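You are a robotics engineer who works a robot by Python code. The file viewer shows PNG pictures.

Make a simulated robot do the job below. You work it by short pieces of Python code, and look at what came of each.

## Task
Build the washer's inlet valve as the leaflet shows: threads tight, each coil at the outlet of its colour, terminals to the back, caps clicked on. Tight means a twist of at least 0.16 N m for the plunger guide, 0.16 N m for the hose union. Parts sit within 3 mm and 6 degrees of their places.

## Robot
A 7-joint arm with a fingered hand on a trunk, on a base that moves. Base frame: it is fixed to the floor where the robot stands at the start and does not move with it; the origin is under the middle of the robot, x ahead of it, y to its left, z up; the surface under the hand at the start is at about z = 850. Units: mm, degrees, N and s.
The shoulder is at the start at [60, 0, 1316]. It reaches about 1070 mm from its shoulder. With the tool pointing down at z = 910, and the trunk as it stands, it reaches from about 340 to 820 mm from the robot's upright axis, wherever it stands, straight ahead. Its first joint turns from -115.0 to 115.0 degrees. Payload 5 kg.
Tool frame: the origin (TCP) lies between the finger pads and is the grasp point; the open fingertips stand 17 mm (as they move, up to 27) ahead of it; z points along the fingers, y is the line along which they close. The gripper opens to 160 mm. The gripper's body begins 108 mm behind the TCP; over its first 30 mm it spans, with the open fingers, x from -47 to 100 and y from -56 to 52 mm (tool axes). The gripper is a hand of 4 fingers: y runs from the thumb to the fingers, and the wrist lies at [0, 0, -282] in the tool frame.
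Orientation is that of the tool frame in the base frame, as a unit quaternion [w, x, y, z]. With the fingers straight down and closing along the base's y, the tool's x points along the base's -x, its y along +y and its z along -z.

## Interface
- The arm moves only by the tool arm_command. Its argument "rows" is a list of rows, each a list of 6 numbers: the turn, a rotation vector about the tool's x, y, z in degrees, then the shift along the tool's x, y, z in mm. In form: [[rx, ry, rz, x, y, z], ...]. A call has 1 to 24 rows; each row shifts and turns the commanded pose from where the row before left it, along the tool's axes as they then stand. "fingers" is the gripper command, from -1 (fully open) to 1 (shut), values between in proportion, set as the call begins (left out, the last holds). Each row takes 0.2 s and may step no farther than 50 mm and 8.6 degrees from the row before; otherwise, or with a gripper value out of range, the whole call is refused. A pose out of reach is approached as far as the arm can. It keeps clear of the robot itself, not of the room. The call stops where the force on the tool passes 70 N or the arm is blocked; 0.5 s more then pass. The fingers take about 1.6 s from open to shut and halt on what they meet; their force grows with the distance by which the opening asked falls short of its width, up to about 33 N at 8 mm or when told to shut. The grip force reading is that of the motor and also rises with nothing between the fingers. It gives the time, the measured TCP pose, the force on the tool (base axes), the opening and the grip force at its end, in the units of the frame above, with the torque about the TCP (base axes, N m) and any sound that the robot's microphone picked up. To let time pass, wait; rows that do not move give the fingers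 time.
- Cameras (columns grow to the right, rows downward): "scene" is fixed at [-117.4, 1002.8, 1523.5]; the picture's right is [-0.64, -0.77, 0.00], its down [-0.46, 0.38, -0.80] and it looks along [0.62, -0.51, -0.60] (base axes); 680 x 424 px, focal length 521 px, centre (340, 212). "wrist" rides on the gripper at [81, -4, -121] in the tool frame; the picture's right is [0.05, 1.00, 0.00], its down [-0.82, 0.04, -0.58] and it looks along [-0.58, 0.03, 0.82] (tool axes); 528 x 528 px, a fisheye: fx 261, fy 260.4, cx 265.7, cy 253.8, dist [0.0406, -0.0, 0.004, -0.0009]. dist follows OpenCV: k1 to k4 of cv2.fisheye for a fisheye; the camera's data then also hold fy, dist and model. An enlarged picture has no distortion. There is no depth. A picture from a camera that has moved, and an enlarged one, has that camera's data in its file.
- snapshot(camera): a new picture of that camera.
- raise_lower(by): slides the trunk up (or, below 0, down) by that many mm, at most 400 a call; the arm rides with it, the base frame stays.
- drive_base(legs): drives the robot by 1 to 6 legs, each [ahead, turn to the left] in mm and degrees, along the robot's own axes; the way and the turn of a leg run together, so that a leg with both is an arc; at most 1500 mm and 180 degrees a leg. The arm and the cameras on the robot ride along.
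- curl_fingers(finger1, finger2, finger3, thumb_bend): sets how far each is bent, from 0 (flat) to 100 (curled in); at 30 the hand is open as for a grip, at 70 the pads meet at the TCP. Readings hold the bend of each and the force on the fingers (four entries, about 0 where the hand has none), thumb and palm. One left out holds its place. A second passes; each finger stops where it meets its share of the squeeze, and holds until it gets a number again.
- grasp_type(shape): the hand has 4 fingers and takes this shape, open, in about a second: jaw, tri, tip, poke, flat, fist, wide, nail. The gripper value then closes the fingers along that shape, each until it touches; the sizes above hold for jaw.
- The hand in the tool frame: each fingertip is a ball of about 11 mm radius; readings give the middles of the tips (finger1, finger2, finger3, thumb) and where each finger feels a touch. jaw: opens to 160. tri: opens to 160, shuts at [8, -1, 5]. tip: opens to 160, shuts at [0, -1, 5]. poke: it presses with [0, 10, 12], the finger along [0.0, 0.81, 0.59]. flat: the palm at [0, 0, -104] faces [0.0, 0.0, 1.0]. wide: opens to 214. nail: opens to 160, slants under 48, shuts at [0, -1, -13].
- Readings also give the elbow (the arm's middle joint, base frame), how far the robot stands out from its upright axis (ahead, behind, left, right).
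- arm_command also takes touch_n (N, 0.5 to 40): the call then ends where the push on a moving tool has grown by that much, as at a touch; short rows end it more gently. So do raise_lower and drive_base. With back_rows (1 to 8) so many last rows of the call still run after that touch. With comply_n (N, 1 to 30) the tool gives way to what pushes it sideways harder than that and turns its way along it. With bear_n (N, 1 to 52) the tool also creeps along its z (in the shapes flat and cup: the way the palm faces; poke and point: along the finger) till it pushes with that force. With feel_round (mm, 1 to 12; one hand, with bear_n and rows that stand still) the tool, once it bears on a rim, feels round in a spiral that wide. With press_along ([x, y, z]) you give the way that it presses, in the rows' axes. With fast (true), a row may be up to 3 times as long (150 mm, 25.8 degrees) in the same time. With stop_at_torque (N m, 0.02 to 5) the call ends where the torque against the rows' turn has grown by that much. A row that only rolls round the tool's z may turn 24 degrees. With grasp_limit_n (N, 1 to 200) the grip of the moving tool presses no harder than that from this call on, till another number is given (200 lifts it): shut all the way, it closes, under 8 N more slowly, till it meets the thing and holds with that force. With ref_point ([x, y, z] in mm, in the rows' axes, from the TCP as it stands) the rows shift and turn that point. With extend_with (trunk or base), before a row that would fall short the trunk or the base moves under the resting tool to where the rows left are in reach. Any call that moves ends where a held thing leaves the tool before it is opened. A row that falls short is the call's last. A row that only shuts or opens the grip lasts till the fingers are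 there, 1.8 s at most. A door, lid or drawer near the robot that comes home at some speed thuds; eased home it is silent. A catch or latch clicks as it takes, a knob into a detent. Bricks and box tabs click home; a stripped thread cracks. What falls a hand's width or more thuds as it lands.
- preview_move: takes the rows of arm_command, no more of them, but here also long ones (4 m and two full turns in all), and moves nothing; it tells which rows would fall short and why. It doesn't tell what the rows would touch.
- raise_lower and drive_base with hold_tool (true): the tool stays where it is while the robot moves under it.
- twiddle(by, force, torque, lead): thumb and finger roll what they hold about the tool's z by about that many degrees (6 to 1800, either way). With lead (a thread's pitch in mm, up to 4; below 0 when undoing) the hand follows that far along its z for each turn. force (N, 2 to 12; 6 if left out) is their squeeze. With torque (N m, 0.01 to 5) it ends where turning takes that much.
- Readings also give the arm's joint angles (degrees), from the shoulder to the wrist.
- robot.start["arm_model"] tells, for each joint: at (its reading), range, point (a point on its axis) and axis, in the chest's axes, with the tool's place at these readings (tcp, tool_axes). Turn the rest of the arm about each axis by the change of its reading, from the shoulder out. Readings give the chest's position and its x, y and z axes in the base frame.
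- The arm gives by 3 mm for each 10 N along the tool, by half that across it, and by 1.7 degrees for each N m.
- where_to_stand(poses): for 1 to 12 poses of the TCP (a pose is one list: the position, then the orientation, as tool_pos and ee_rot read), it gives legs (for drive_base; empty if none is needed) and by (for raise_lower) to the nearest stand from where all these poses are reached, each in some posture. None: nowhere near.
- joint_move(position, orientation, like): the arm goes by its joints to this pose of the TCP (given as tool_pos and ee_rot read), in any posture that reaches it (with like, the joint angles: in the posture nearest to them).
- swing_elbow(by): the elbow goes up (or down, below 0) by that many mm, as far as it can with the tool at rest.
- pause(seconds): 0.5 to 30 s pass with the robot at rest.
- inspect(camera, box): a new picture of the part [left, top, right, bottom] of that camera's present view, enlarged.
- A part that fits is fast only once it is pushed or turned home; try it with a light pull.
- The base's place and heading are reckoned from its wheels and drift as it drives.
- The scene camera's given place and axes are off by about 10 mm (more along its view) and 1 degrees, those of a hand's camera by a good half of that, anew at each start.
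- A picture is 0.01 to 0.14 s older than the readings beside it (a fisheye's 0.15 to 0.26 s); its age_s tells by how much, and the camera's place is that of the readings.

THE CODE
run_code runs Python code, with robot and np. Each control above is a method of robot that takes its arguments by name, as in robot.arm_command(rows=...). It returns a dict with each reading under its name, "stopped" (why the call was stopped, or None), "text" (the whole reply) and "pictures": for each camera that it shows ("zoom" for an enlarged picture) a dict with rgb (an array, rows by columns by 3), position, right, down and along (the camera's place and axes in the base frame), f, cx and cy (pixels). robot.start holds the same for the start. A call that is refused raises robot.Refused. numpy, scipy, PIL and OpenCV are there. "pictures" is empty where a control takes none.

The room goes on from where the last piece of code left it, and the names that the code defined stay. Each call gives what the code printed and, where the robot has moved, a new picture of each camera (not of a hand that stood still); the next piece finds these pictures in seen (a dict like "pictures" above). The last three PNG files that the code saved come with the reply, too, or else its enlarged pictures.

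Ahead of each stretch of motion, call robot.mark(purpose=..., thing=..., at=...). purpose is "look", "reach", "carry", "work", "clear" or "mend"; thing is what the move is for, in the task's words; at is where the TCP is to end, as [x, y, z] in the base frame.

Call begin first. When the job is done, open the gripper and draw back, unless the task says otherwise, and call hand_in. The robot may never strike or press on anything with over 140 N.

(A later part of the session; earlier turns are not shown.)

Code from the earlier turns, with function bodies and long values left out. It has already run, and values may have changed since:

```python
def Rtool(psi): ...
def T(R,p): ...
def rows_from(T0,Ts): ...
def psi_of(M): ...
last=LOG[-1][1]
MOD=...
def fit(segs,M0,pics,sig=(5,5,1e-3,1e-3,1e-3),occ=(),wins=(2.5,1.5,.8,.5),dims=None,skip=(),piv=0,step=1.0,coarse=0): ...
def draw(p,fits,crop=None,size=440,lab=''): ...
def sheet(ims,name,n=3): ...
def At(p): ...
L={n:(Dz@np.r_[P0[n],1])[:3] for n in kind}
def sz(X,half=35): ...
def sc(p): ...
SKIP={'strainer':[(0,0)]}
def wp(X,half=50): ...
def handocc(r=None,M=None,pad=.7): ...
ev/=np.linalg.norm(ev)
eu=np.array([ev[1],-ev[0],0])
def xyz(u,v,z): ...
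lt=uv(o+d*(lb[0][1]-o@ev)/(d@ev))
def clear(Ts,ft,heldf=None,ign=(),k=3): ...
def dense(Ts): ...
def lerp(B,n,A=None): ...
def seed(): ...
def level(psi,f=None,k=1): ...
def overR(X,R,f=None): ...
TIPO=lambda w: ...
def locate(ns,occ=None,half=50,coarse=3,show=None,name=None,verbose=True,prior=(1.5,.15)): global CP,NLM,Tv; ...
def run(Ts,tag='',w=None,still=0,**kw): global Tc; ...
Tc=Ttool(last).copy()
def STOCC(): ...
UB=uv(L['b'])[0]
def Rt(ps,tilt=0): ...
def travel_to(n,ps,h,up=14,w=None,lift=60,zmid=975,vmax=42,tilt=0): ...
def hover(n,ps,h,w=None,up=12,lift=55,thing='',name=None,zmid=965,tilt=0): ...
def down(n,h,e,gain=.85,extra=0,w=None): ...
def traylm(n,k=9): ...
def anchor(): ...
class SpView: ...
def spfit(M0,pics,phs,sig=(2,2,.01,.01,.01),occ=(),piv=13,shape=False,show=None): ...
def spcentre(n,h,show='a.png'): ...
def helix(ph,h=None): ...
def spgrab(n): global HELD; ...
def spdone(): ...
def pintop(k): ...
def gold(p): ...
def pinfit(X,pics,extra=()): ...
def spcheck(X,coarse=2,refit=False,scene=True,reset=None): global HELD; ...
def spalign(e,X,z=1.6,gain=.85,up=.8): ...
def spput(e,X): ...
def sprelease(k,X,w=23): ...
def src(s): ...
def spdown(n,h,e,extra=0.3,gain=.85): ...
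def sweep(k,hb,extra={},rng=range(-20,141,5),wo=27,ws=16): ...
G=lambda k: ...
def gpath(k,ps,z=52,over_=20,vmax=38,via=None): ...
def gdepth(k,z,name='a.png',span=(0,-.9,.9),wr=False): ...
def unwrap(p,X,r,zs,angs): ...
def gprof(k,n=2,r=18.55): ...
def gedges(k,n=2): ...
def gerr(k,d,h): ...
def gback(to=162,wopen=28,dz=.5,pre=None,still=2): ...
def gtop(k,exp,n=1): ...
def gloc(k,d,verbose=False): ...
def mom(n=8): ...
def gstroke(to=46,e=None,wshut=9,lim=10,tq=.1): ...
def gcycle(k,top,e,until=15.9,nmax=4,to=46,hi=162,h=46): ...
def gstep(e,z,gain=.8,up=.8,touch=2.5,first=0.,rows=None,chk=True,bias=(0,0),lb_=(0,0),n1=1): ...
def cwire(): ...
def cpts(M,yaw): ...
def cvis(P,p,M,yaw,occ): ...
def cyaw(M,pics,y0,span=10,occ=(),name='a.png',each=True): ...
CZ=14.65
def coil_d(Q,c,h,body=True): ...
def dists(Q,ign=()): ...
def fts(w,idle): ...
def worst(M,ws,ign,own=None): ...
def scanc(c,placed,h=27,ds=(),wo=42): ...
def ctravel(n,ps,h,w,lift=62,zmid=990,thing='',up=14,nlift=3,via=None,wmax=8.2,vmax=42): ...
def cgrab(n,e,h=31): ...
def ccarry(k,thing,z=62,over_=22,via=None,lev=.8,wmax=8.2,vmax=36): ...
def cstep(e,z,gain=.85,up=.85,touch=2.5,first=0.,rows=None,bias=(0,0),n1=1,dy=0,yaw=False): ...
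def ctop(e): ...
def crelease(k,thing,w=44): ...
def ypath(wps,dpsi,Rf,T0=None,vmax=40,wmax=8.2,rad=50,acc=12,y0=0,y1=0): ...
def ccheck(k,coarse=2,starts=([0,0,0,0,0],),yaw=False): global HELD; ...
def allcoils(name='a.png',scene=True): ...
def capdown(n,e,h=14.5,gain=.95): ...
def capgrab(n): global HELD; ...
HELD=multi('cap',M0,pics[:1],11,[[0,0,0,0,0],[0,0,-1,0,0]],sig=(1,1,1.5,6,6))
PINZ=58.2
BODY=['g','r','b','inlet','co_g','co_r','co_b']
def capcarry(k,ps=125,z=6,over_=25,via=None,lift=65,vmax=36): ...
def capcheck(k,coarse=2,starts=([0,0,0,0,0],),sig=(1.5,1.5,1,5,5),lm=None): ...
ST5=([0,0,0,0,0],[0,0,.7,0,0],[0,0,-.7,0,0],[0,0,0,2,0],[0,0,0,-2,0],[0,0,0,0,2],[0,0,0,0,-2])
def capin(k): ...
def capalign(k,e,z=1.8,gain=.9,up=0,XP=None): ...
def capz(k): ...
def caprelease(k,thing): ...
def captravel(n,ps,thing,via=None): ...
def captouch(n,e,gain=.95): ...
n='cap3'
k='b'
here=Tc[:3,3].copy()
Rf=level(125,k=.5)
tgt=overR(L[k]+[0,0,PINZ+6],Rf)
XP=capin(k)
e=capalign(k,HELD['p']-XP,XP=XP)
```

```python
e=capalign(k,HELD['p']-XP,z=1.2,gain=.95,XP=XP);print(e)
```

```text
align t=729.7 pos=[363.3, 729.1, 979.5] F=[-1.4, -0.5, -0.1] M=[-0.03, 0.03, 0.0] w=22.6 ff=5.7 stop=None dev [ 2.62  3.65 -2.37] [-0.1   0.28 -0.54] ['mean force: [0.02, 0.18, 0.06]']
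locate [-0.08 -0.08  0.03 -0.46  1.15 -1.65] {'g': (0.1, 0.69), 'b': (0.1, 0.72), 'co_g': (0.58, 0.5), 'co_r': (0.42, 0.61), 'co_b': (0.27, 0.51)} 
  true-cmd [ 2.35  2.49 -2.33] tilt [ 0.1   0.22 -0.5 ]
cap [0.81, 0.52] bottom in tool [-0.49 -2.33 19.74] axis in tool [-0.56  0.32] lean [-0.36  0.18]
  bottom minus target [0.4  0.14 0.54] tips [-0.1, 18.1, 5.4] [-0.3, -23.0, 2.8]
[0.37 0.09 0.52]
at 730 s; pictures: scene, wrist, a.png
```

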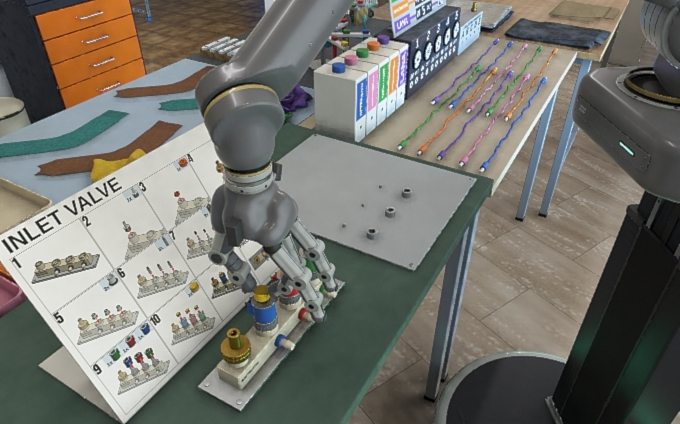

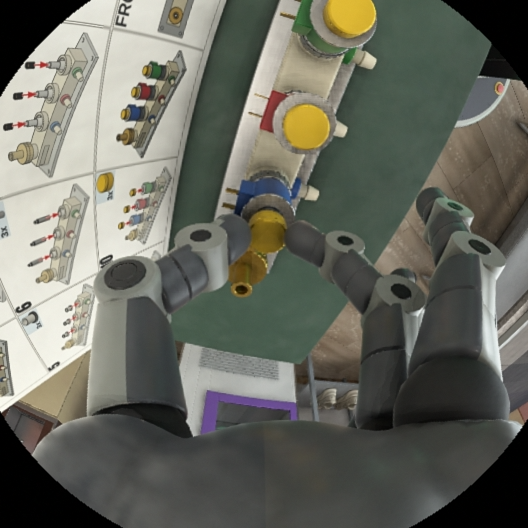

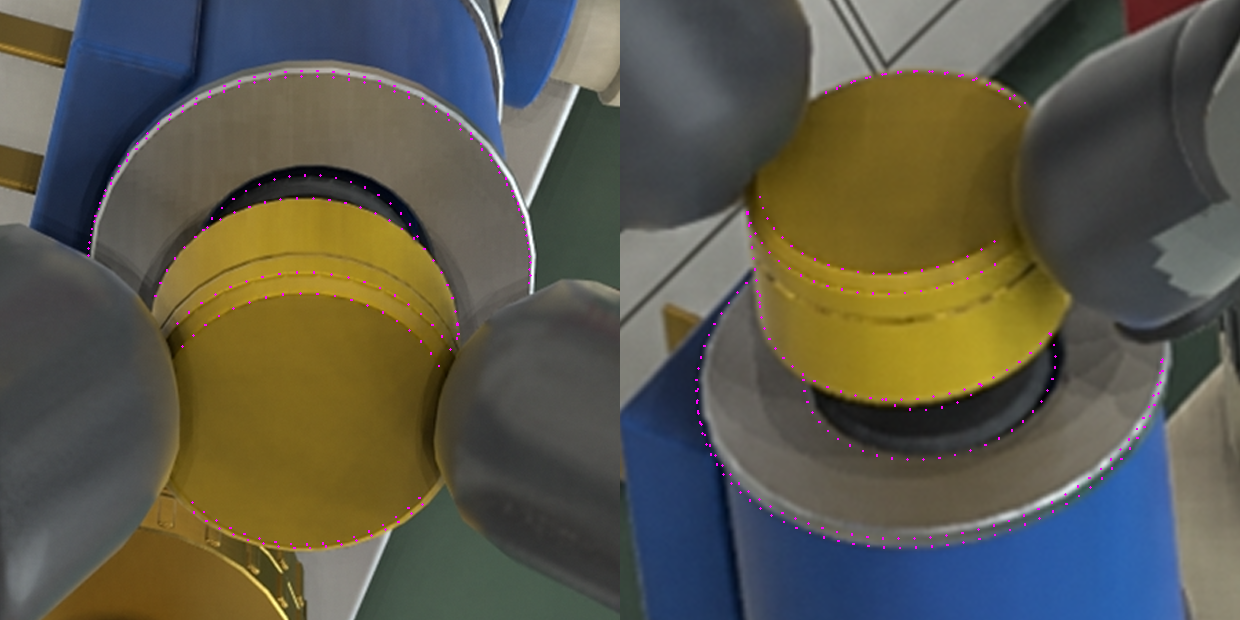

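```python
robot.mark(purpose='work',thing='cap for the blue coil',at=(Tc[:3,3]-[0,0,11]).tolist())
A=T(Tc[:3,:3],Tc[:3,3]-[0.25,0,7]);B=T(Tc[:3,:3],Tc[:3,3]-[0.25,0,15])
r=run(lerp(A,4)+lerp(B,8,A),'press',touch_n=5.5)
locate(BODY,occ=handocc()+STOCC(),coarse=2,half=55,verbose=False)
f,q=capz(k);sheet([draw(q,f,crop=1.3,size=600),draw(wp(L[k]+[0,0,PINZ],44),f,crop=1.3,size=600)],'a.png')
```

```text
press t=732.1 pos=[363.2, 728.3, 972.3] F=[-0.1, -0.3, 2.6] M=[-0.02, 0.01, -0.06] w=22.7 ff=6.2 stop=stopped in row 9: the force on the tool changed by as much as was asked; the commanded pose now lies on the row's line, as far along as the tool got dev [ 2.77  2.85 -2.37] [-0.1   0.28 -0.54] ['heard: snap']
   cap bottom over pin top -6.8 [0.53]
at 732 s; pictures: scene, wrist, a.png
```

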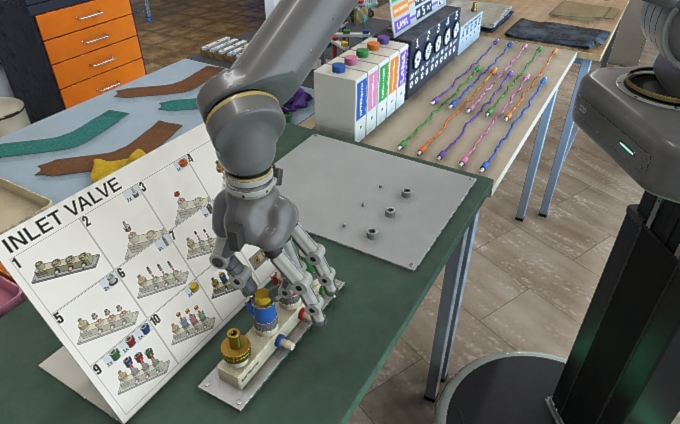

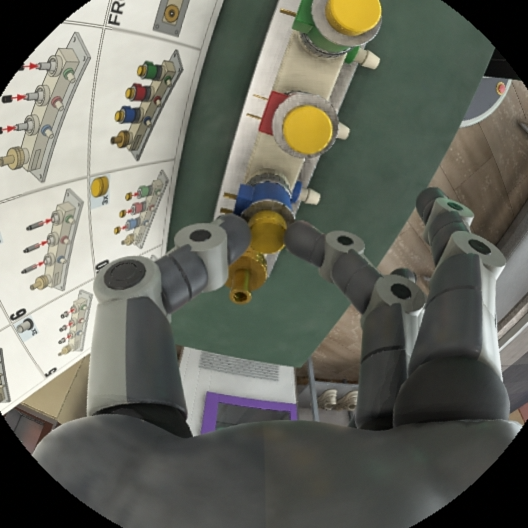

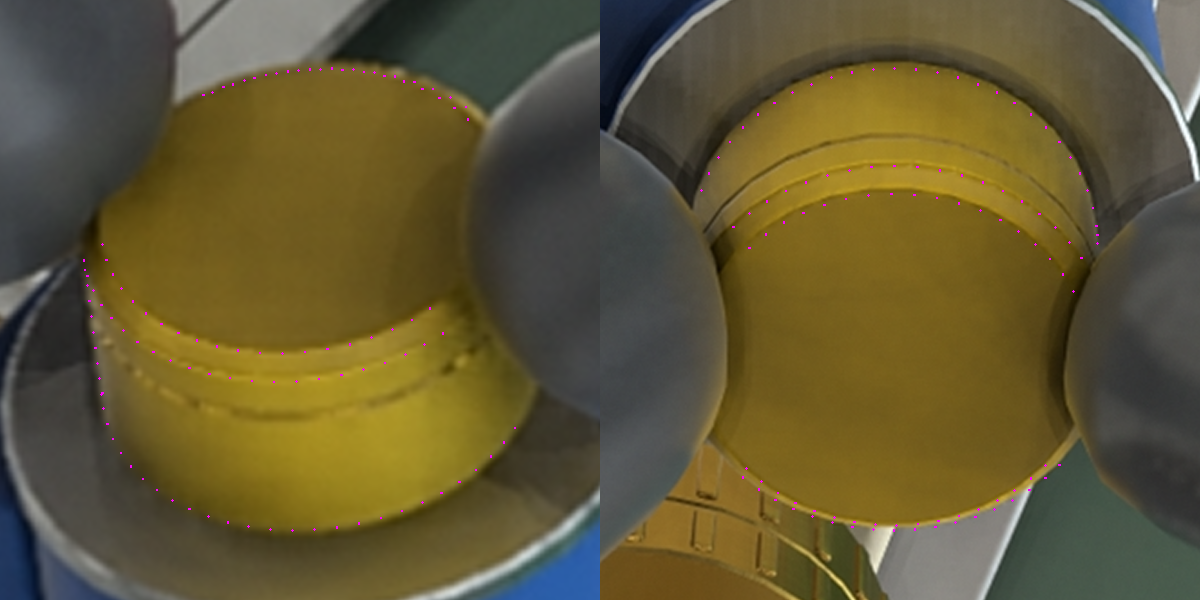

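```python
r=run(lerp(T(Tc[:3,:3],Tc[:3,3]+[0,0,3.0]),3),'pull',still=3)
locate(BODY,occ=handocc()+STOCC(),coarse=2,half=55,verbose=False)
f,q=capz(k);sheet([draw(q,f,crop=1.3,size=500),draw(wp(L[k]+[0,0,PINZ],44),f,crop=1.3,size=500)],'a.png');print(r['finger forces'])
```

```text
pull t=733.5 pos=[363.5, 729.5, 974.5] F=[0.5, 0.4, -0.2] M=[-0.02, -0.01, 0.03] w=22.2 ff=5.1 stop=None dev [ 3.07  4.05 -3.17] [-0.1   0.28 -0.54] ['mean force: [0.64, 0.21, -0.57]']
   cap bottom over pin top -6.7 [0.53]
[0.1, 2.5, 0.1, 0.1, 2.9, 0.0]
at 734 s; pictures: scene, wrist, a.png
```

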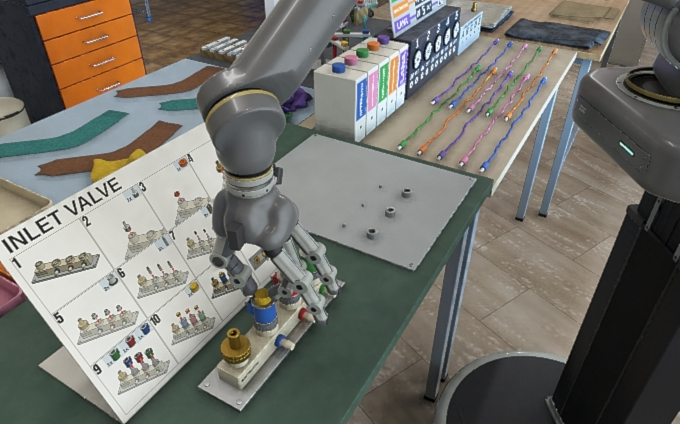

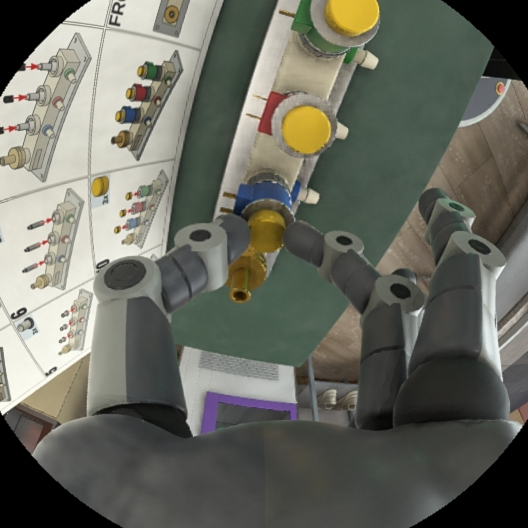

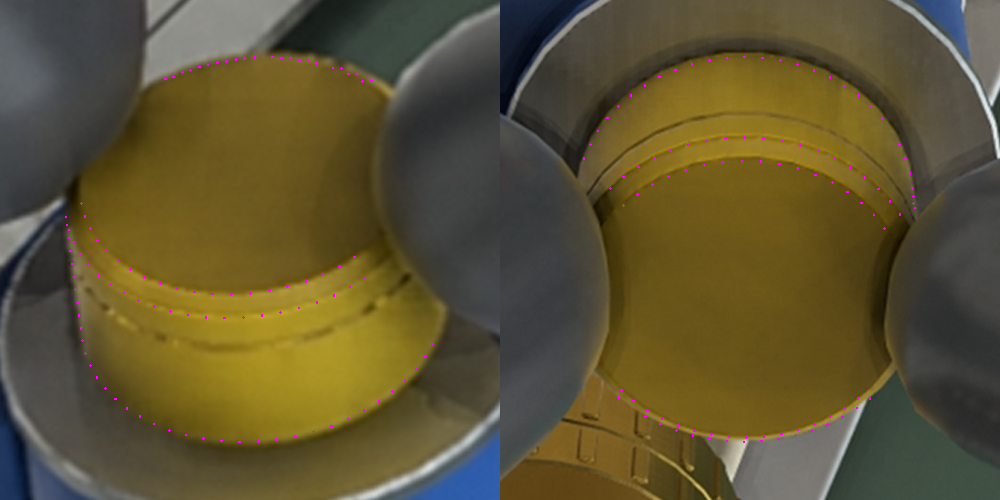

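```python
caprelease(k,'cap for the blue coil')
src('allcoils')
allcoils()
```

```text
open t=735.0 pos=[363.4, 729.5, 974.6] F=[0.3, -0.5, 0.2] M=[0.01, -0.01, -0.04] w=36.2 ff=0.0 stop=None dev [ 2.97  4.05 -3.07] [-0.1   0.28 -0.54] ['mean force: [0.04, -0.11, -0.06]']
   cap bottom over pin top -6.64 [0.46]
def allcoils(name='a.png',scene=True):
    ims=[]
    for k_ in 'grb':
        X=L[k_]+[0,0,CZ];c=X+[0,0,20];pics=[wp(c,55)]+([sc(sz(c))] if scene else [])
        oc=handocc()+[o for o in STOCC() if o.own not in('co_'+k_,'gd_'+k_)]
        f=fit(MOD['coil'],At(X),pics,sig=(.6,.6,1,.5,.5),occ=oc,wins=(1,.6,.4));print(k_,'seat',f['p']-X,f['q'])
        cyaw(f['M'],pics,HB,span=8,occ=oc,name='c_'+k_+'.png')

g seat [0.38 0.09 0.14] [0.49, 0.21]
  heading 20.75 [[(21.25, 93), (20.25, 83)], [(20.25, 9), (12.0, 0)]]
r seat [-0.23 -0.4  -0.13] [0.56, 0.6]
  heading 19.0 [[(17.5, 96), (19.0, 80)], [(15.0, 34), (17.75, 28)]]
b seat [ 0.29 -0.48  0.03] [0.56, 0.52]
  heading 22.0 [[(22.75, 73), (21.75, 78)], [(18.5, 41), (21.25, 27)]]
at 735 s; pictures: scene, wrist, c_g.png, c_r.png, c_b.png
```

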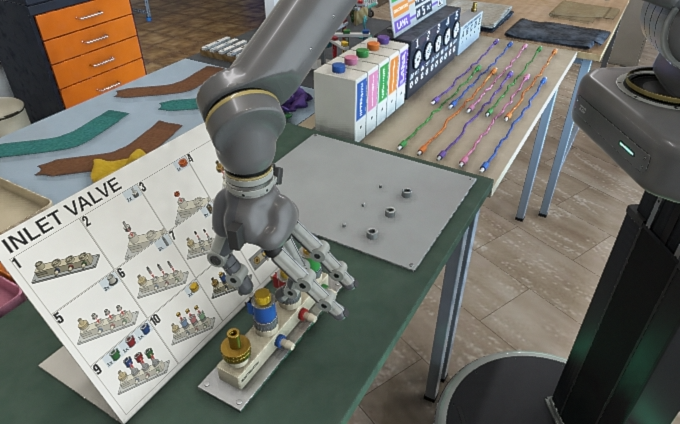

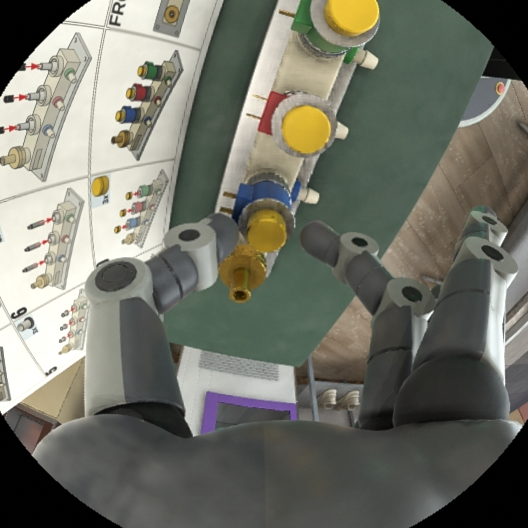

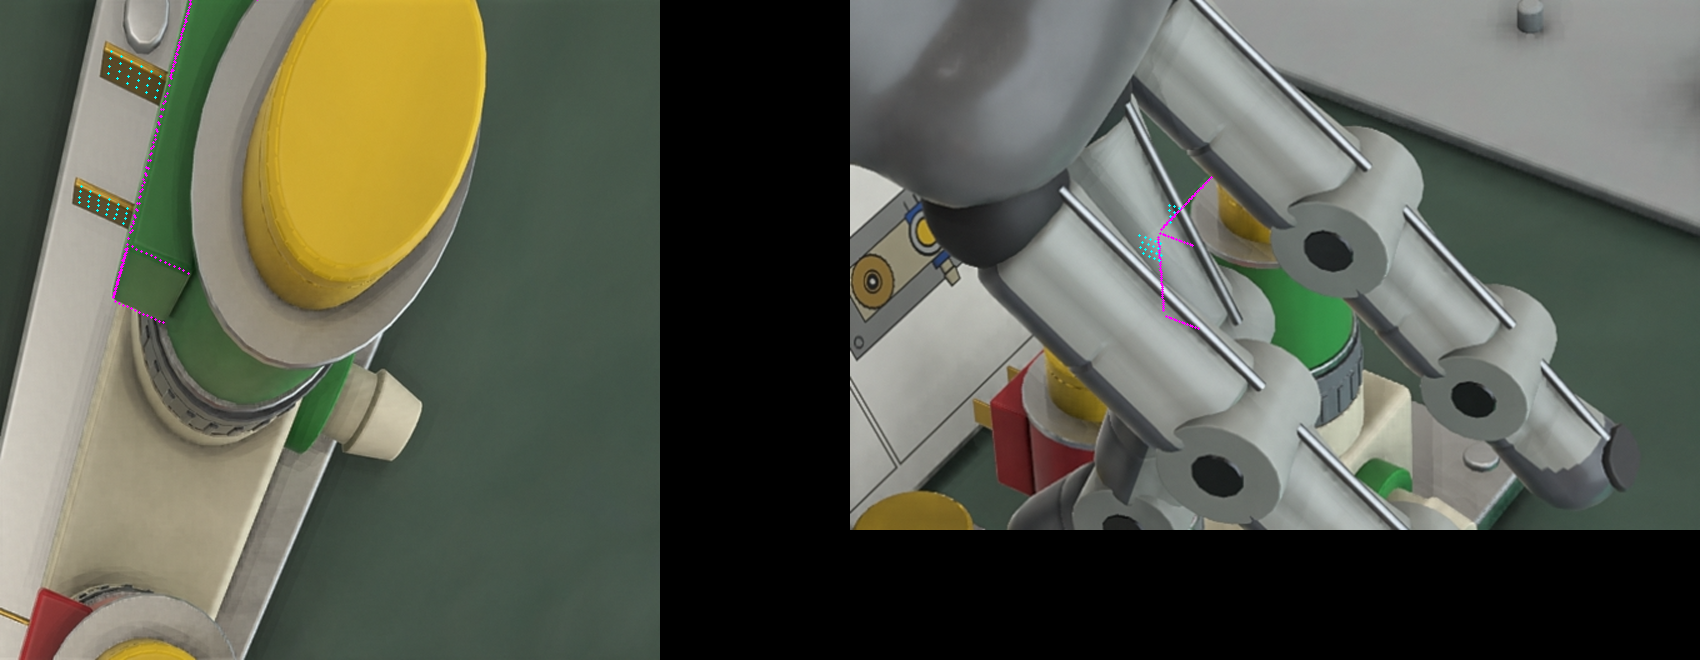

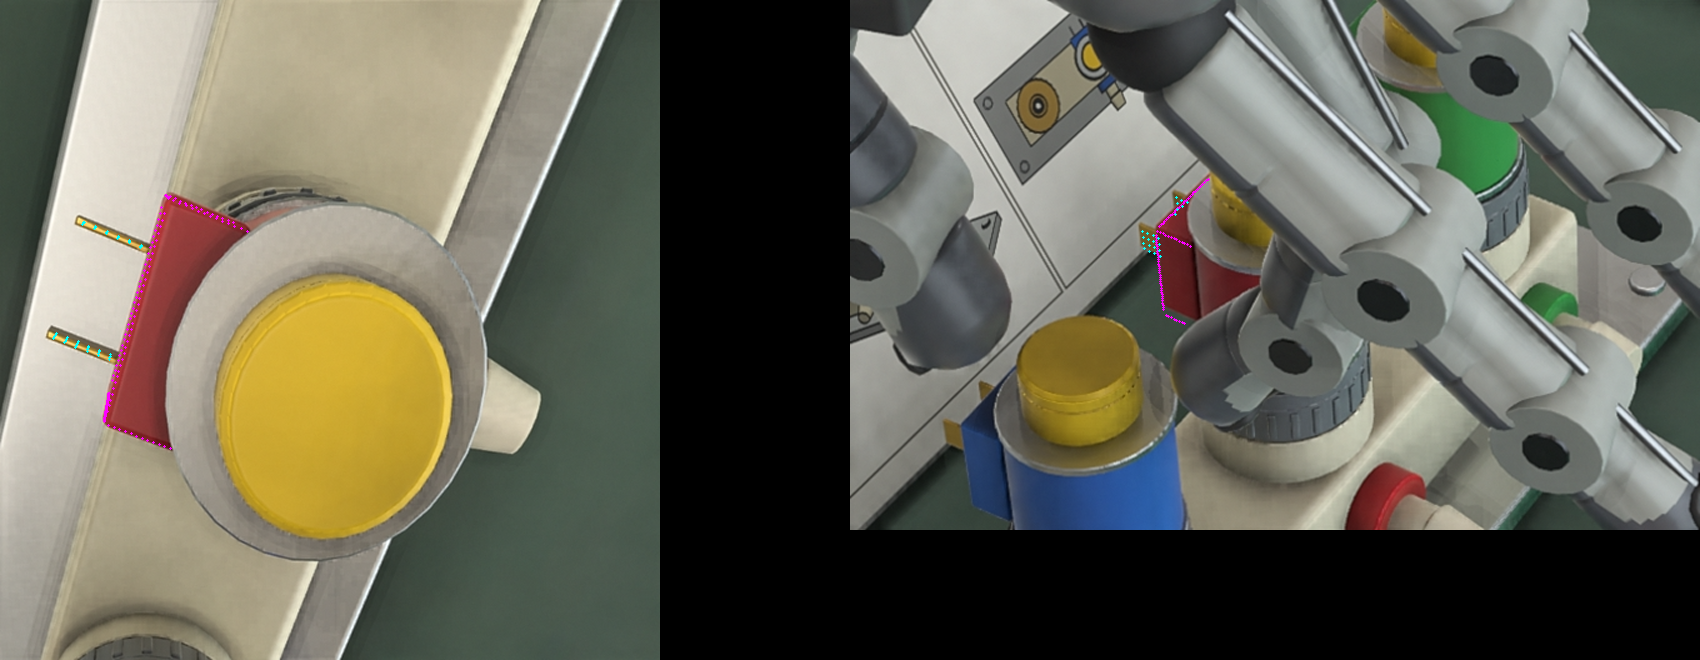

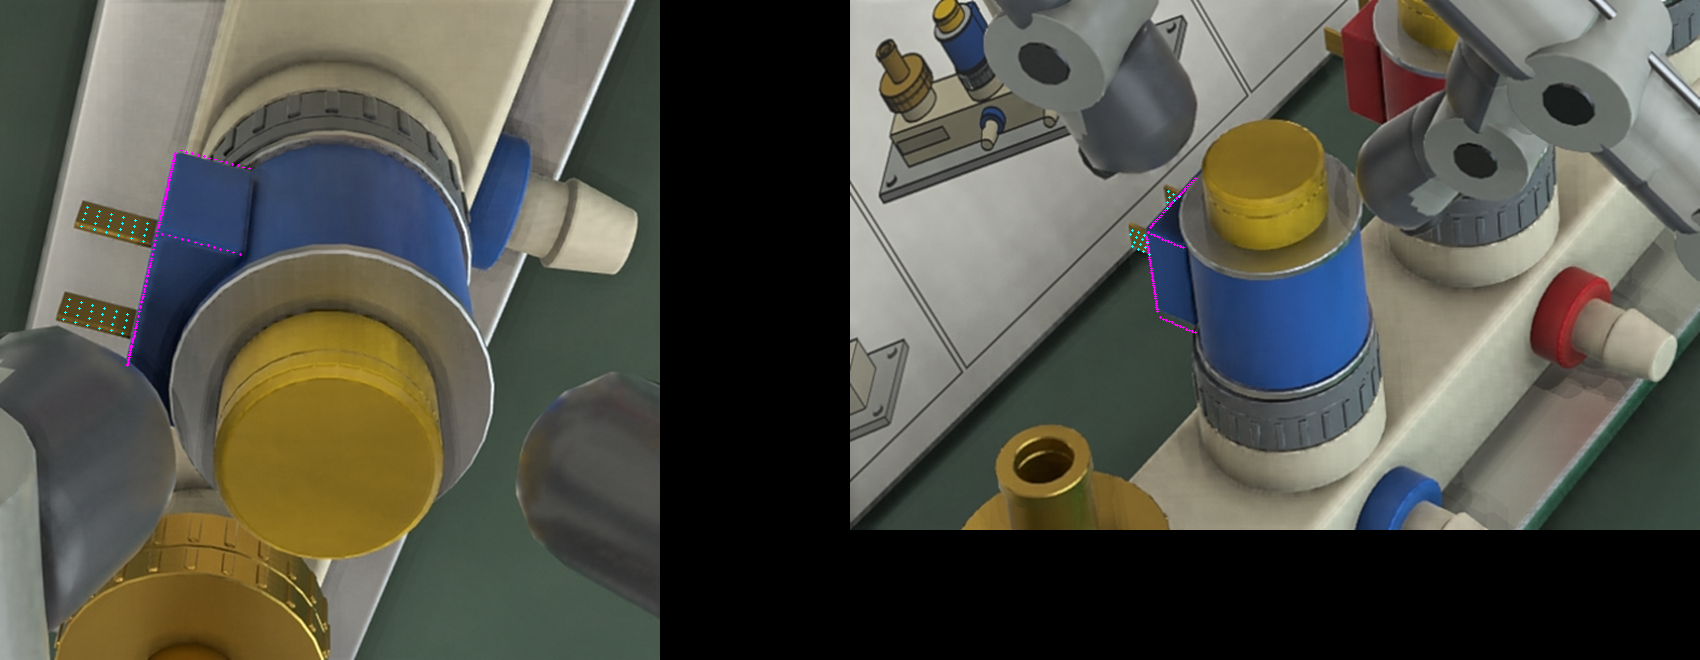

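```python
here=Tc[:3,3].copy()
end=here+[0,0,150]-90*eu-60*ev
Ts=ypath([here+[0,0,55],end],0,Tc[:3,:3],acc=12,vmax=40)
print(len(Ts),[np.round(t[:3,3]) for t in Ts],eu,ev,lt)
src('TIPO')
print(clear(dense(Ts)[2:],TIPO(38),None,('table',),5))
OPENF=[[30,125,-10],[0,91,6],[-30,125,-10],[0,-93,4]]
for i in range(1,len(Ts)): print(i,clear(Ts[i:i+1],OPENF,None,('table',),3))
print(robot.preview_move(rows=rows_from(Tc,Ts))['text'])
```

```text
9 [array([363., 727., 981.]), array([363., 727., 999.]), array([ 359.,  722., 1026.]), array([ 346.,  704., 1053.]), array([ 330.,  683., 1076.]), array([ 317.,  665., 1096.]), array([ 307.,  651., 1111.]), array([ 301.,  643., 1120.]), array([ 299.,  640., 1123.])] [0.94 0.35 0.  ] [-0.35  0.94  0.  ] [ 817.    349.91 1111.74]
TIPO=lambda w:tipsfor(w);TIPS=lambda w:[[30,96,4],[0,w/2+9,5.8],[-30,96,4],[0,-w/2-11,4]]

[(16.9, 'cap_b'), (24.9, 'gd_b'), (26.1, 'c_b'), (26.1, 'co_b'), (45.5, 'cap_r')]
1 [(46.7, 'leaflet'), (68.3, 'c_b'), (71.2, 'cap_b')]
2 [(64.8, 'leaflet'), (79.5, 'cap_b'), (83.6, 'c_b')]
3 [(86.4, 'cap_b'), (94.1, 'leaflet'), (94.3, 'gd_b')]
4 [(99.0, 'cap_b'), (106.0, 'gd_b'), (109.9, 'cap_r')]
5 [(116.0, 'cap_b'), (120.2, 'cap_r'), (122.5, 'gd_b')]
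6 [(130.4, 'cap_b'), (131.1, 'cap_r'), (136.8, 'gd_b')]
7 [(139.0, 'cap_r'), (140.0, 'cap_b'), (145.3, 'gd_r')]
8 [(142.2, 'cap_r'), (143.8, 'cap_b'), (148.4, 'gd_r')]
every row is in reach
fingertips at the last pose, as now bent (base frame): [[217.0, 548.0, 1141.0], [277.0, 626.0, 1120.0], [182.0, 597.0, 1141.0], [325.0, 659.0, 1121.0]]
at 735 s; pictures: scene, wrist
```

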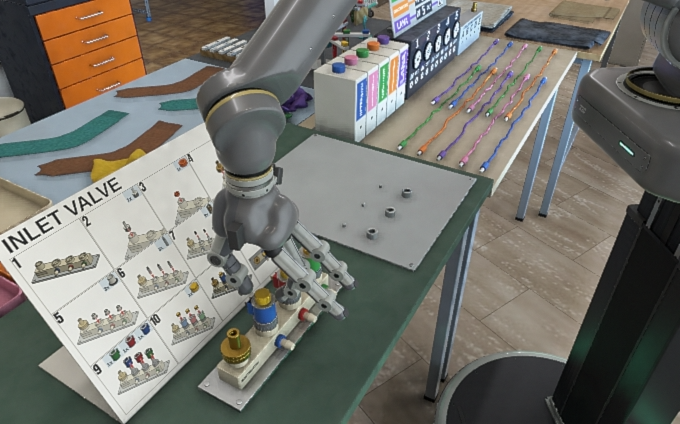

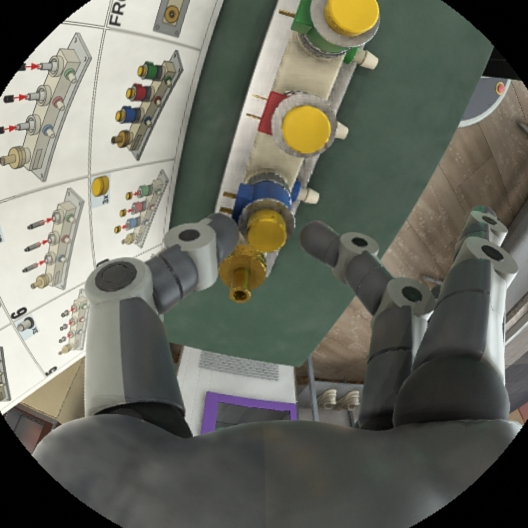

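```python
robot.mark(purpose='clear',thing='inlet valve',at=end.tolist())
r=run(Ts,'back',still=2,fingers=-1)
a=robot.inspect(camera='scene',box=[185,225,365,420])
b=robot.inspect(camera='scene',box=[0,100,310,424])
from PIL import Image
Image.fromarray(a['pictures']['zoom']['rgb']).save('a.png');Image.fromarray(b['pictures']['zoom']['rgb']).save('b.png')
for k_ in 'grb': capz(k_)
```

```text
back t=737.4 pos=[299.8, 642.8, 1125.7] F=[0.4, -0.2, -0.2] M=[-0.03, -0.02, 0.03] w=159.3 ff=0.1 stop=None dev [0.88 3.16 2.37] [-0.1   0.28 -0.54] ['mean force: [-0.25, -0.04, 0.22]']
   cap bottom over pin top -6.21 [0.43]
   cap bottom over pin top -6.63 [0.42]
   cap bottom over pin top -6.53 [0.4]
at 737 s; pictures: scene, wrist, a.png, b.png
```

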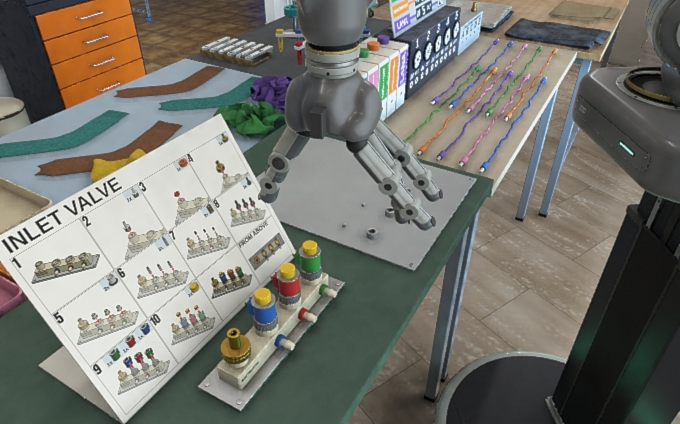

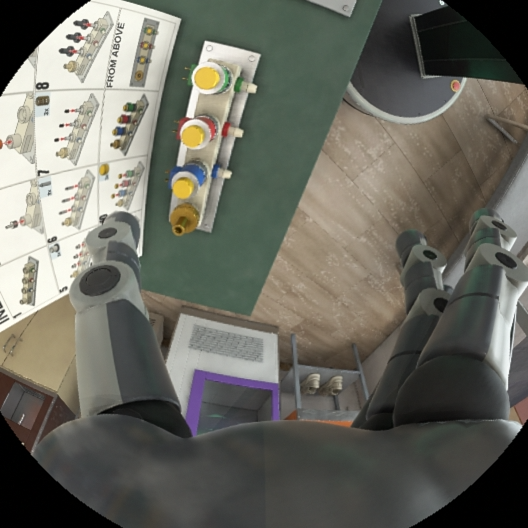

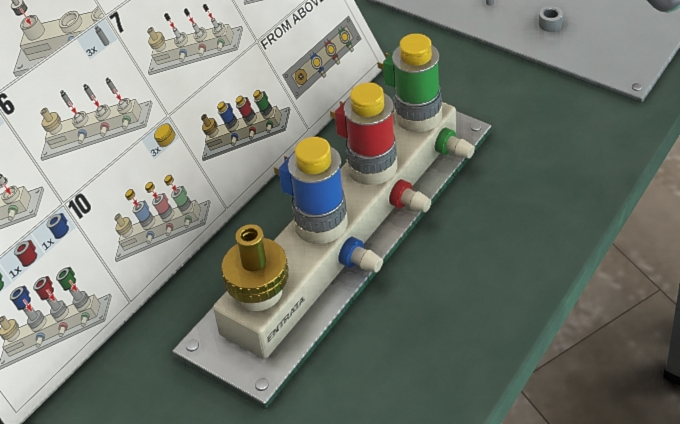

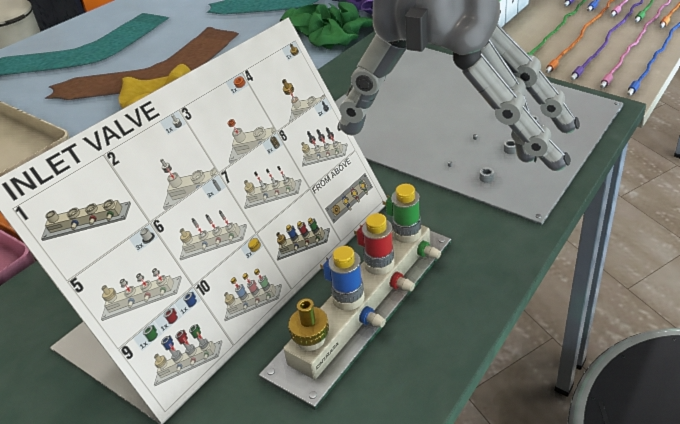

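```python
locate(BODY,occ=handocc()+STOCC(),coarse=4,half=55,verbose=True)
ims=[];ims2=[]
for k_ in 'grb':
    X=L[k_]+[0,0,CZ];c=X+[0,0,34];pics=[sc(sz(c)),wp(c,45)]
    oc=handocc()+[o for o in STOCC() if o.own not in('co_'+k_,'gd_'+k_)]
    for nm,pp in (('scene',pics[:1]),('both',pics)):
        f=fit(MOD['coil'],At(X),pp,sig=(.6,.6,1,.1,.1),occ=oc,wins=(1,.6,.4))
        X2=f['p']+[0,0,PINZ-6.85-CZ]
        g=fit(MOD['cap'],At(X2),pp,sig=(.15,.15,1,.1,.1),occ=handocc(),wins=(.9,.5,.3),skip=SKIP['cap'])
        print(k_,nm,'coil',np.round(f['p']-X,2),f['q'],'cap vs home on that coil',np.round(g['p']-X2,2),g['q'])
    ims.append(draw(pics[0],g,crop=1.8,size=480));ims2.append(draw(pics[1],g,crop=1.6,size=480))
sheet(ims,'a.png');sheet(ims2,'b.png')
Image.fromarray(sz(L['inlet']+[0,0,10],35)['rgb']).save('c.png')
```

```text
locate [-0.07 -0.04 -0.01 -0.01 -0.1  -0.16] {'g': (0.04, 0.92), 'r': (0.07, 0.62), 'b': (0.15, 0.58), 'inlet': (0.1, 0.63), 'co_g': (0.34, 0.51), 'co_r': (0.28, 0.47), 'co_b': (0.31, 0.43)} 
  true-cmd [1.89 2.46 2.38] tilt [ 0.22  0.37 -0.54]
g scene coil [0.12 0.13 0.56] [0.54] cap vs home on that coil [-0.07 -0.09  0.03] [0.38]
g both coil [ 0.45 -0.14  0.17] [0.55, 0.58] cap vs home on that coil [-0.27  0.02  0.14] [0.34, 0.41]
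r scene coil [-0.27 -0.43  0.15] [0.51] cap vs home on that coil [0.11 0.17 0.26] [0.39]
r both coil [-0.11 -0.52 -0.07] [0.51, 0.44] cap vs home on that coil [0.21 0.15 0.28] [0.42, 0.52]
b scene coil [-0.18 -0.35  0.4 ] [0.54] cap vs home on that coil [0.07 0.12 0.05] [0.32]
b both coil [ 0.26 -0.53 -0.08] [0.55, 0.43] cap vs home on that coil [-0.01  0.15  0.18] [0.39, 0.46]
at 737 s; pictures: a.png, b.png, c.png
```

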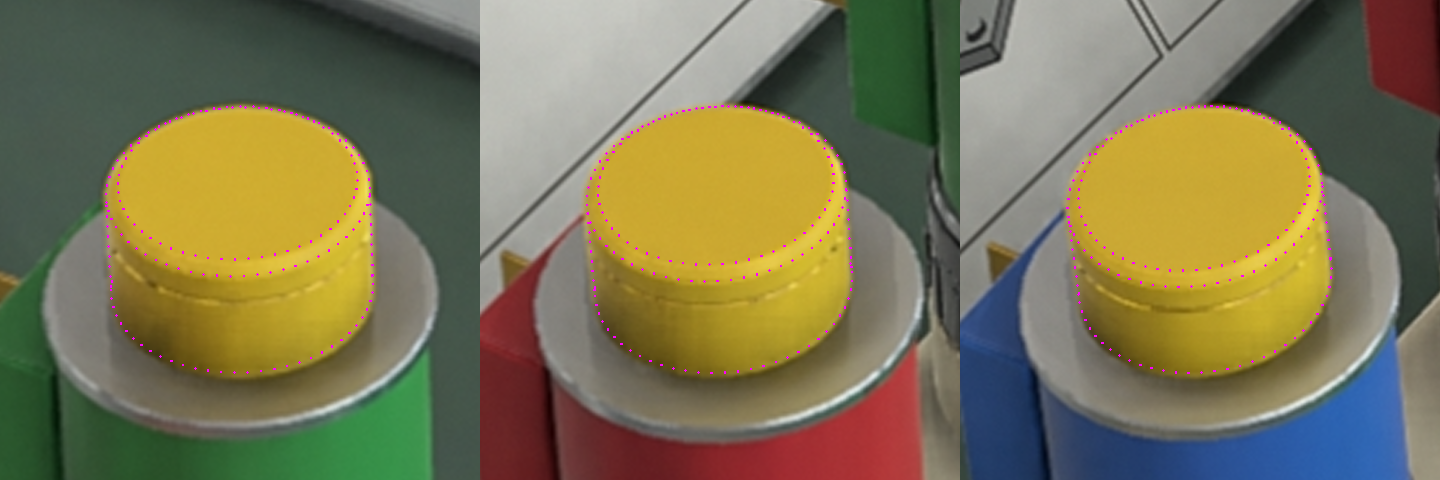

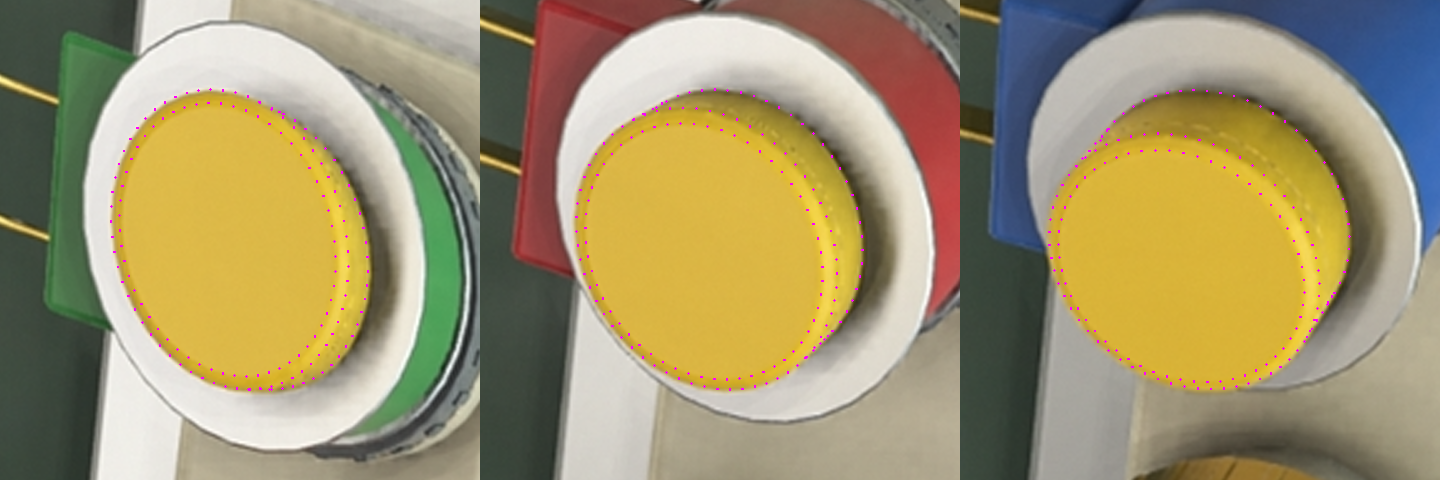

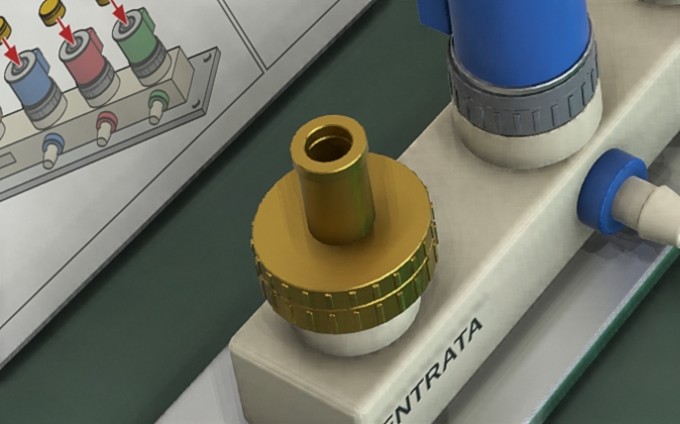

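```python
a=robot.inspect(camera='wrist',box=[105,10,185,90]);b=robot.inspect(camera='wrist',box=[110,30,320,240]);c=robot.inspect(camera='scene',box=[230,120,490,282])
Image.fromarray(np.hstack([a['pictures']['zoom']['rgb'],b['pictures']['zoom']['rgb']])).save('a.png');Image.fromarray(c['pictures']['zoom']['rgb']).save('b.png')
```

```text
at 737 s; pictures: a.png, b.png
```

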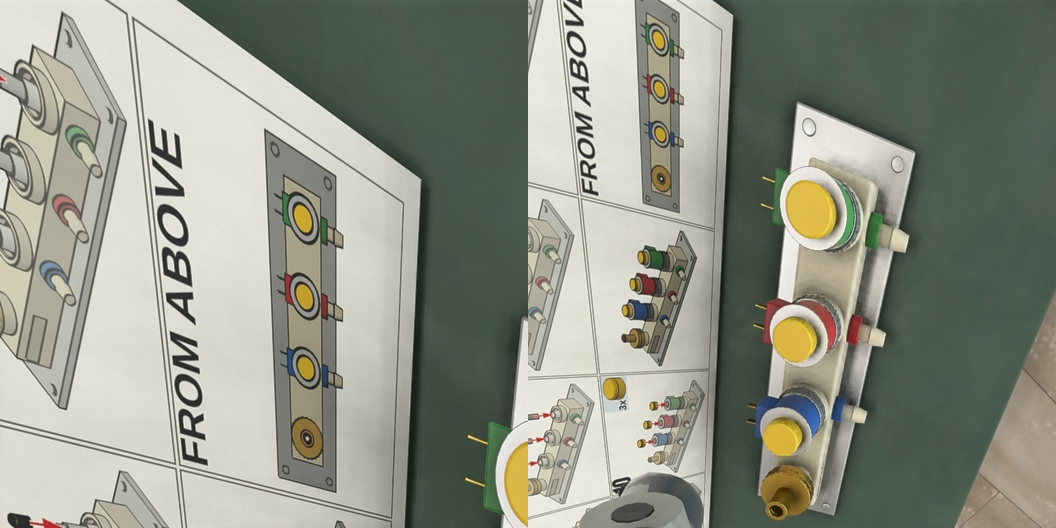

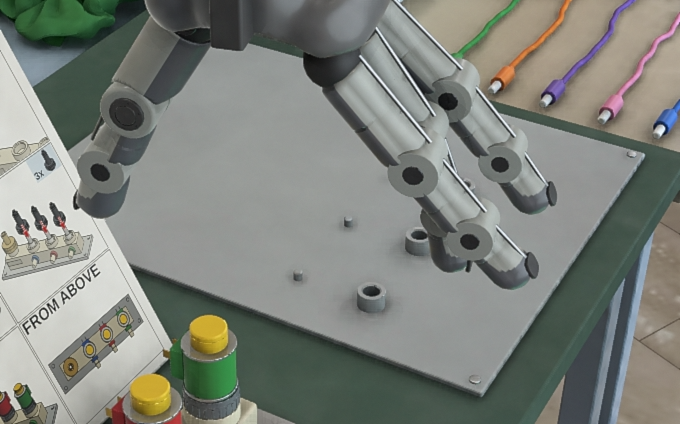

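Request:
hand_in()

```text
Handed in.
```

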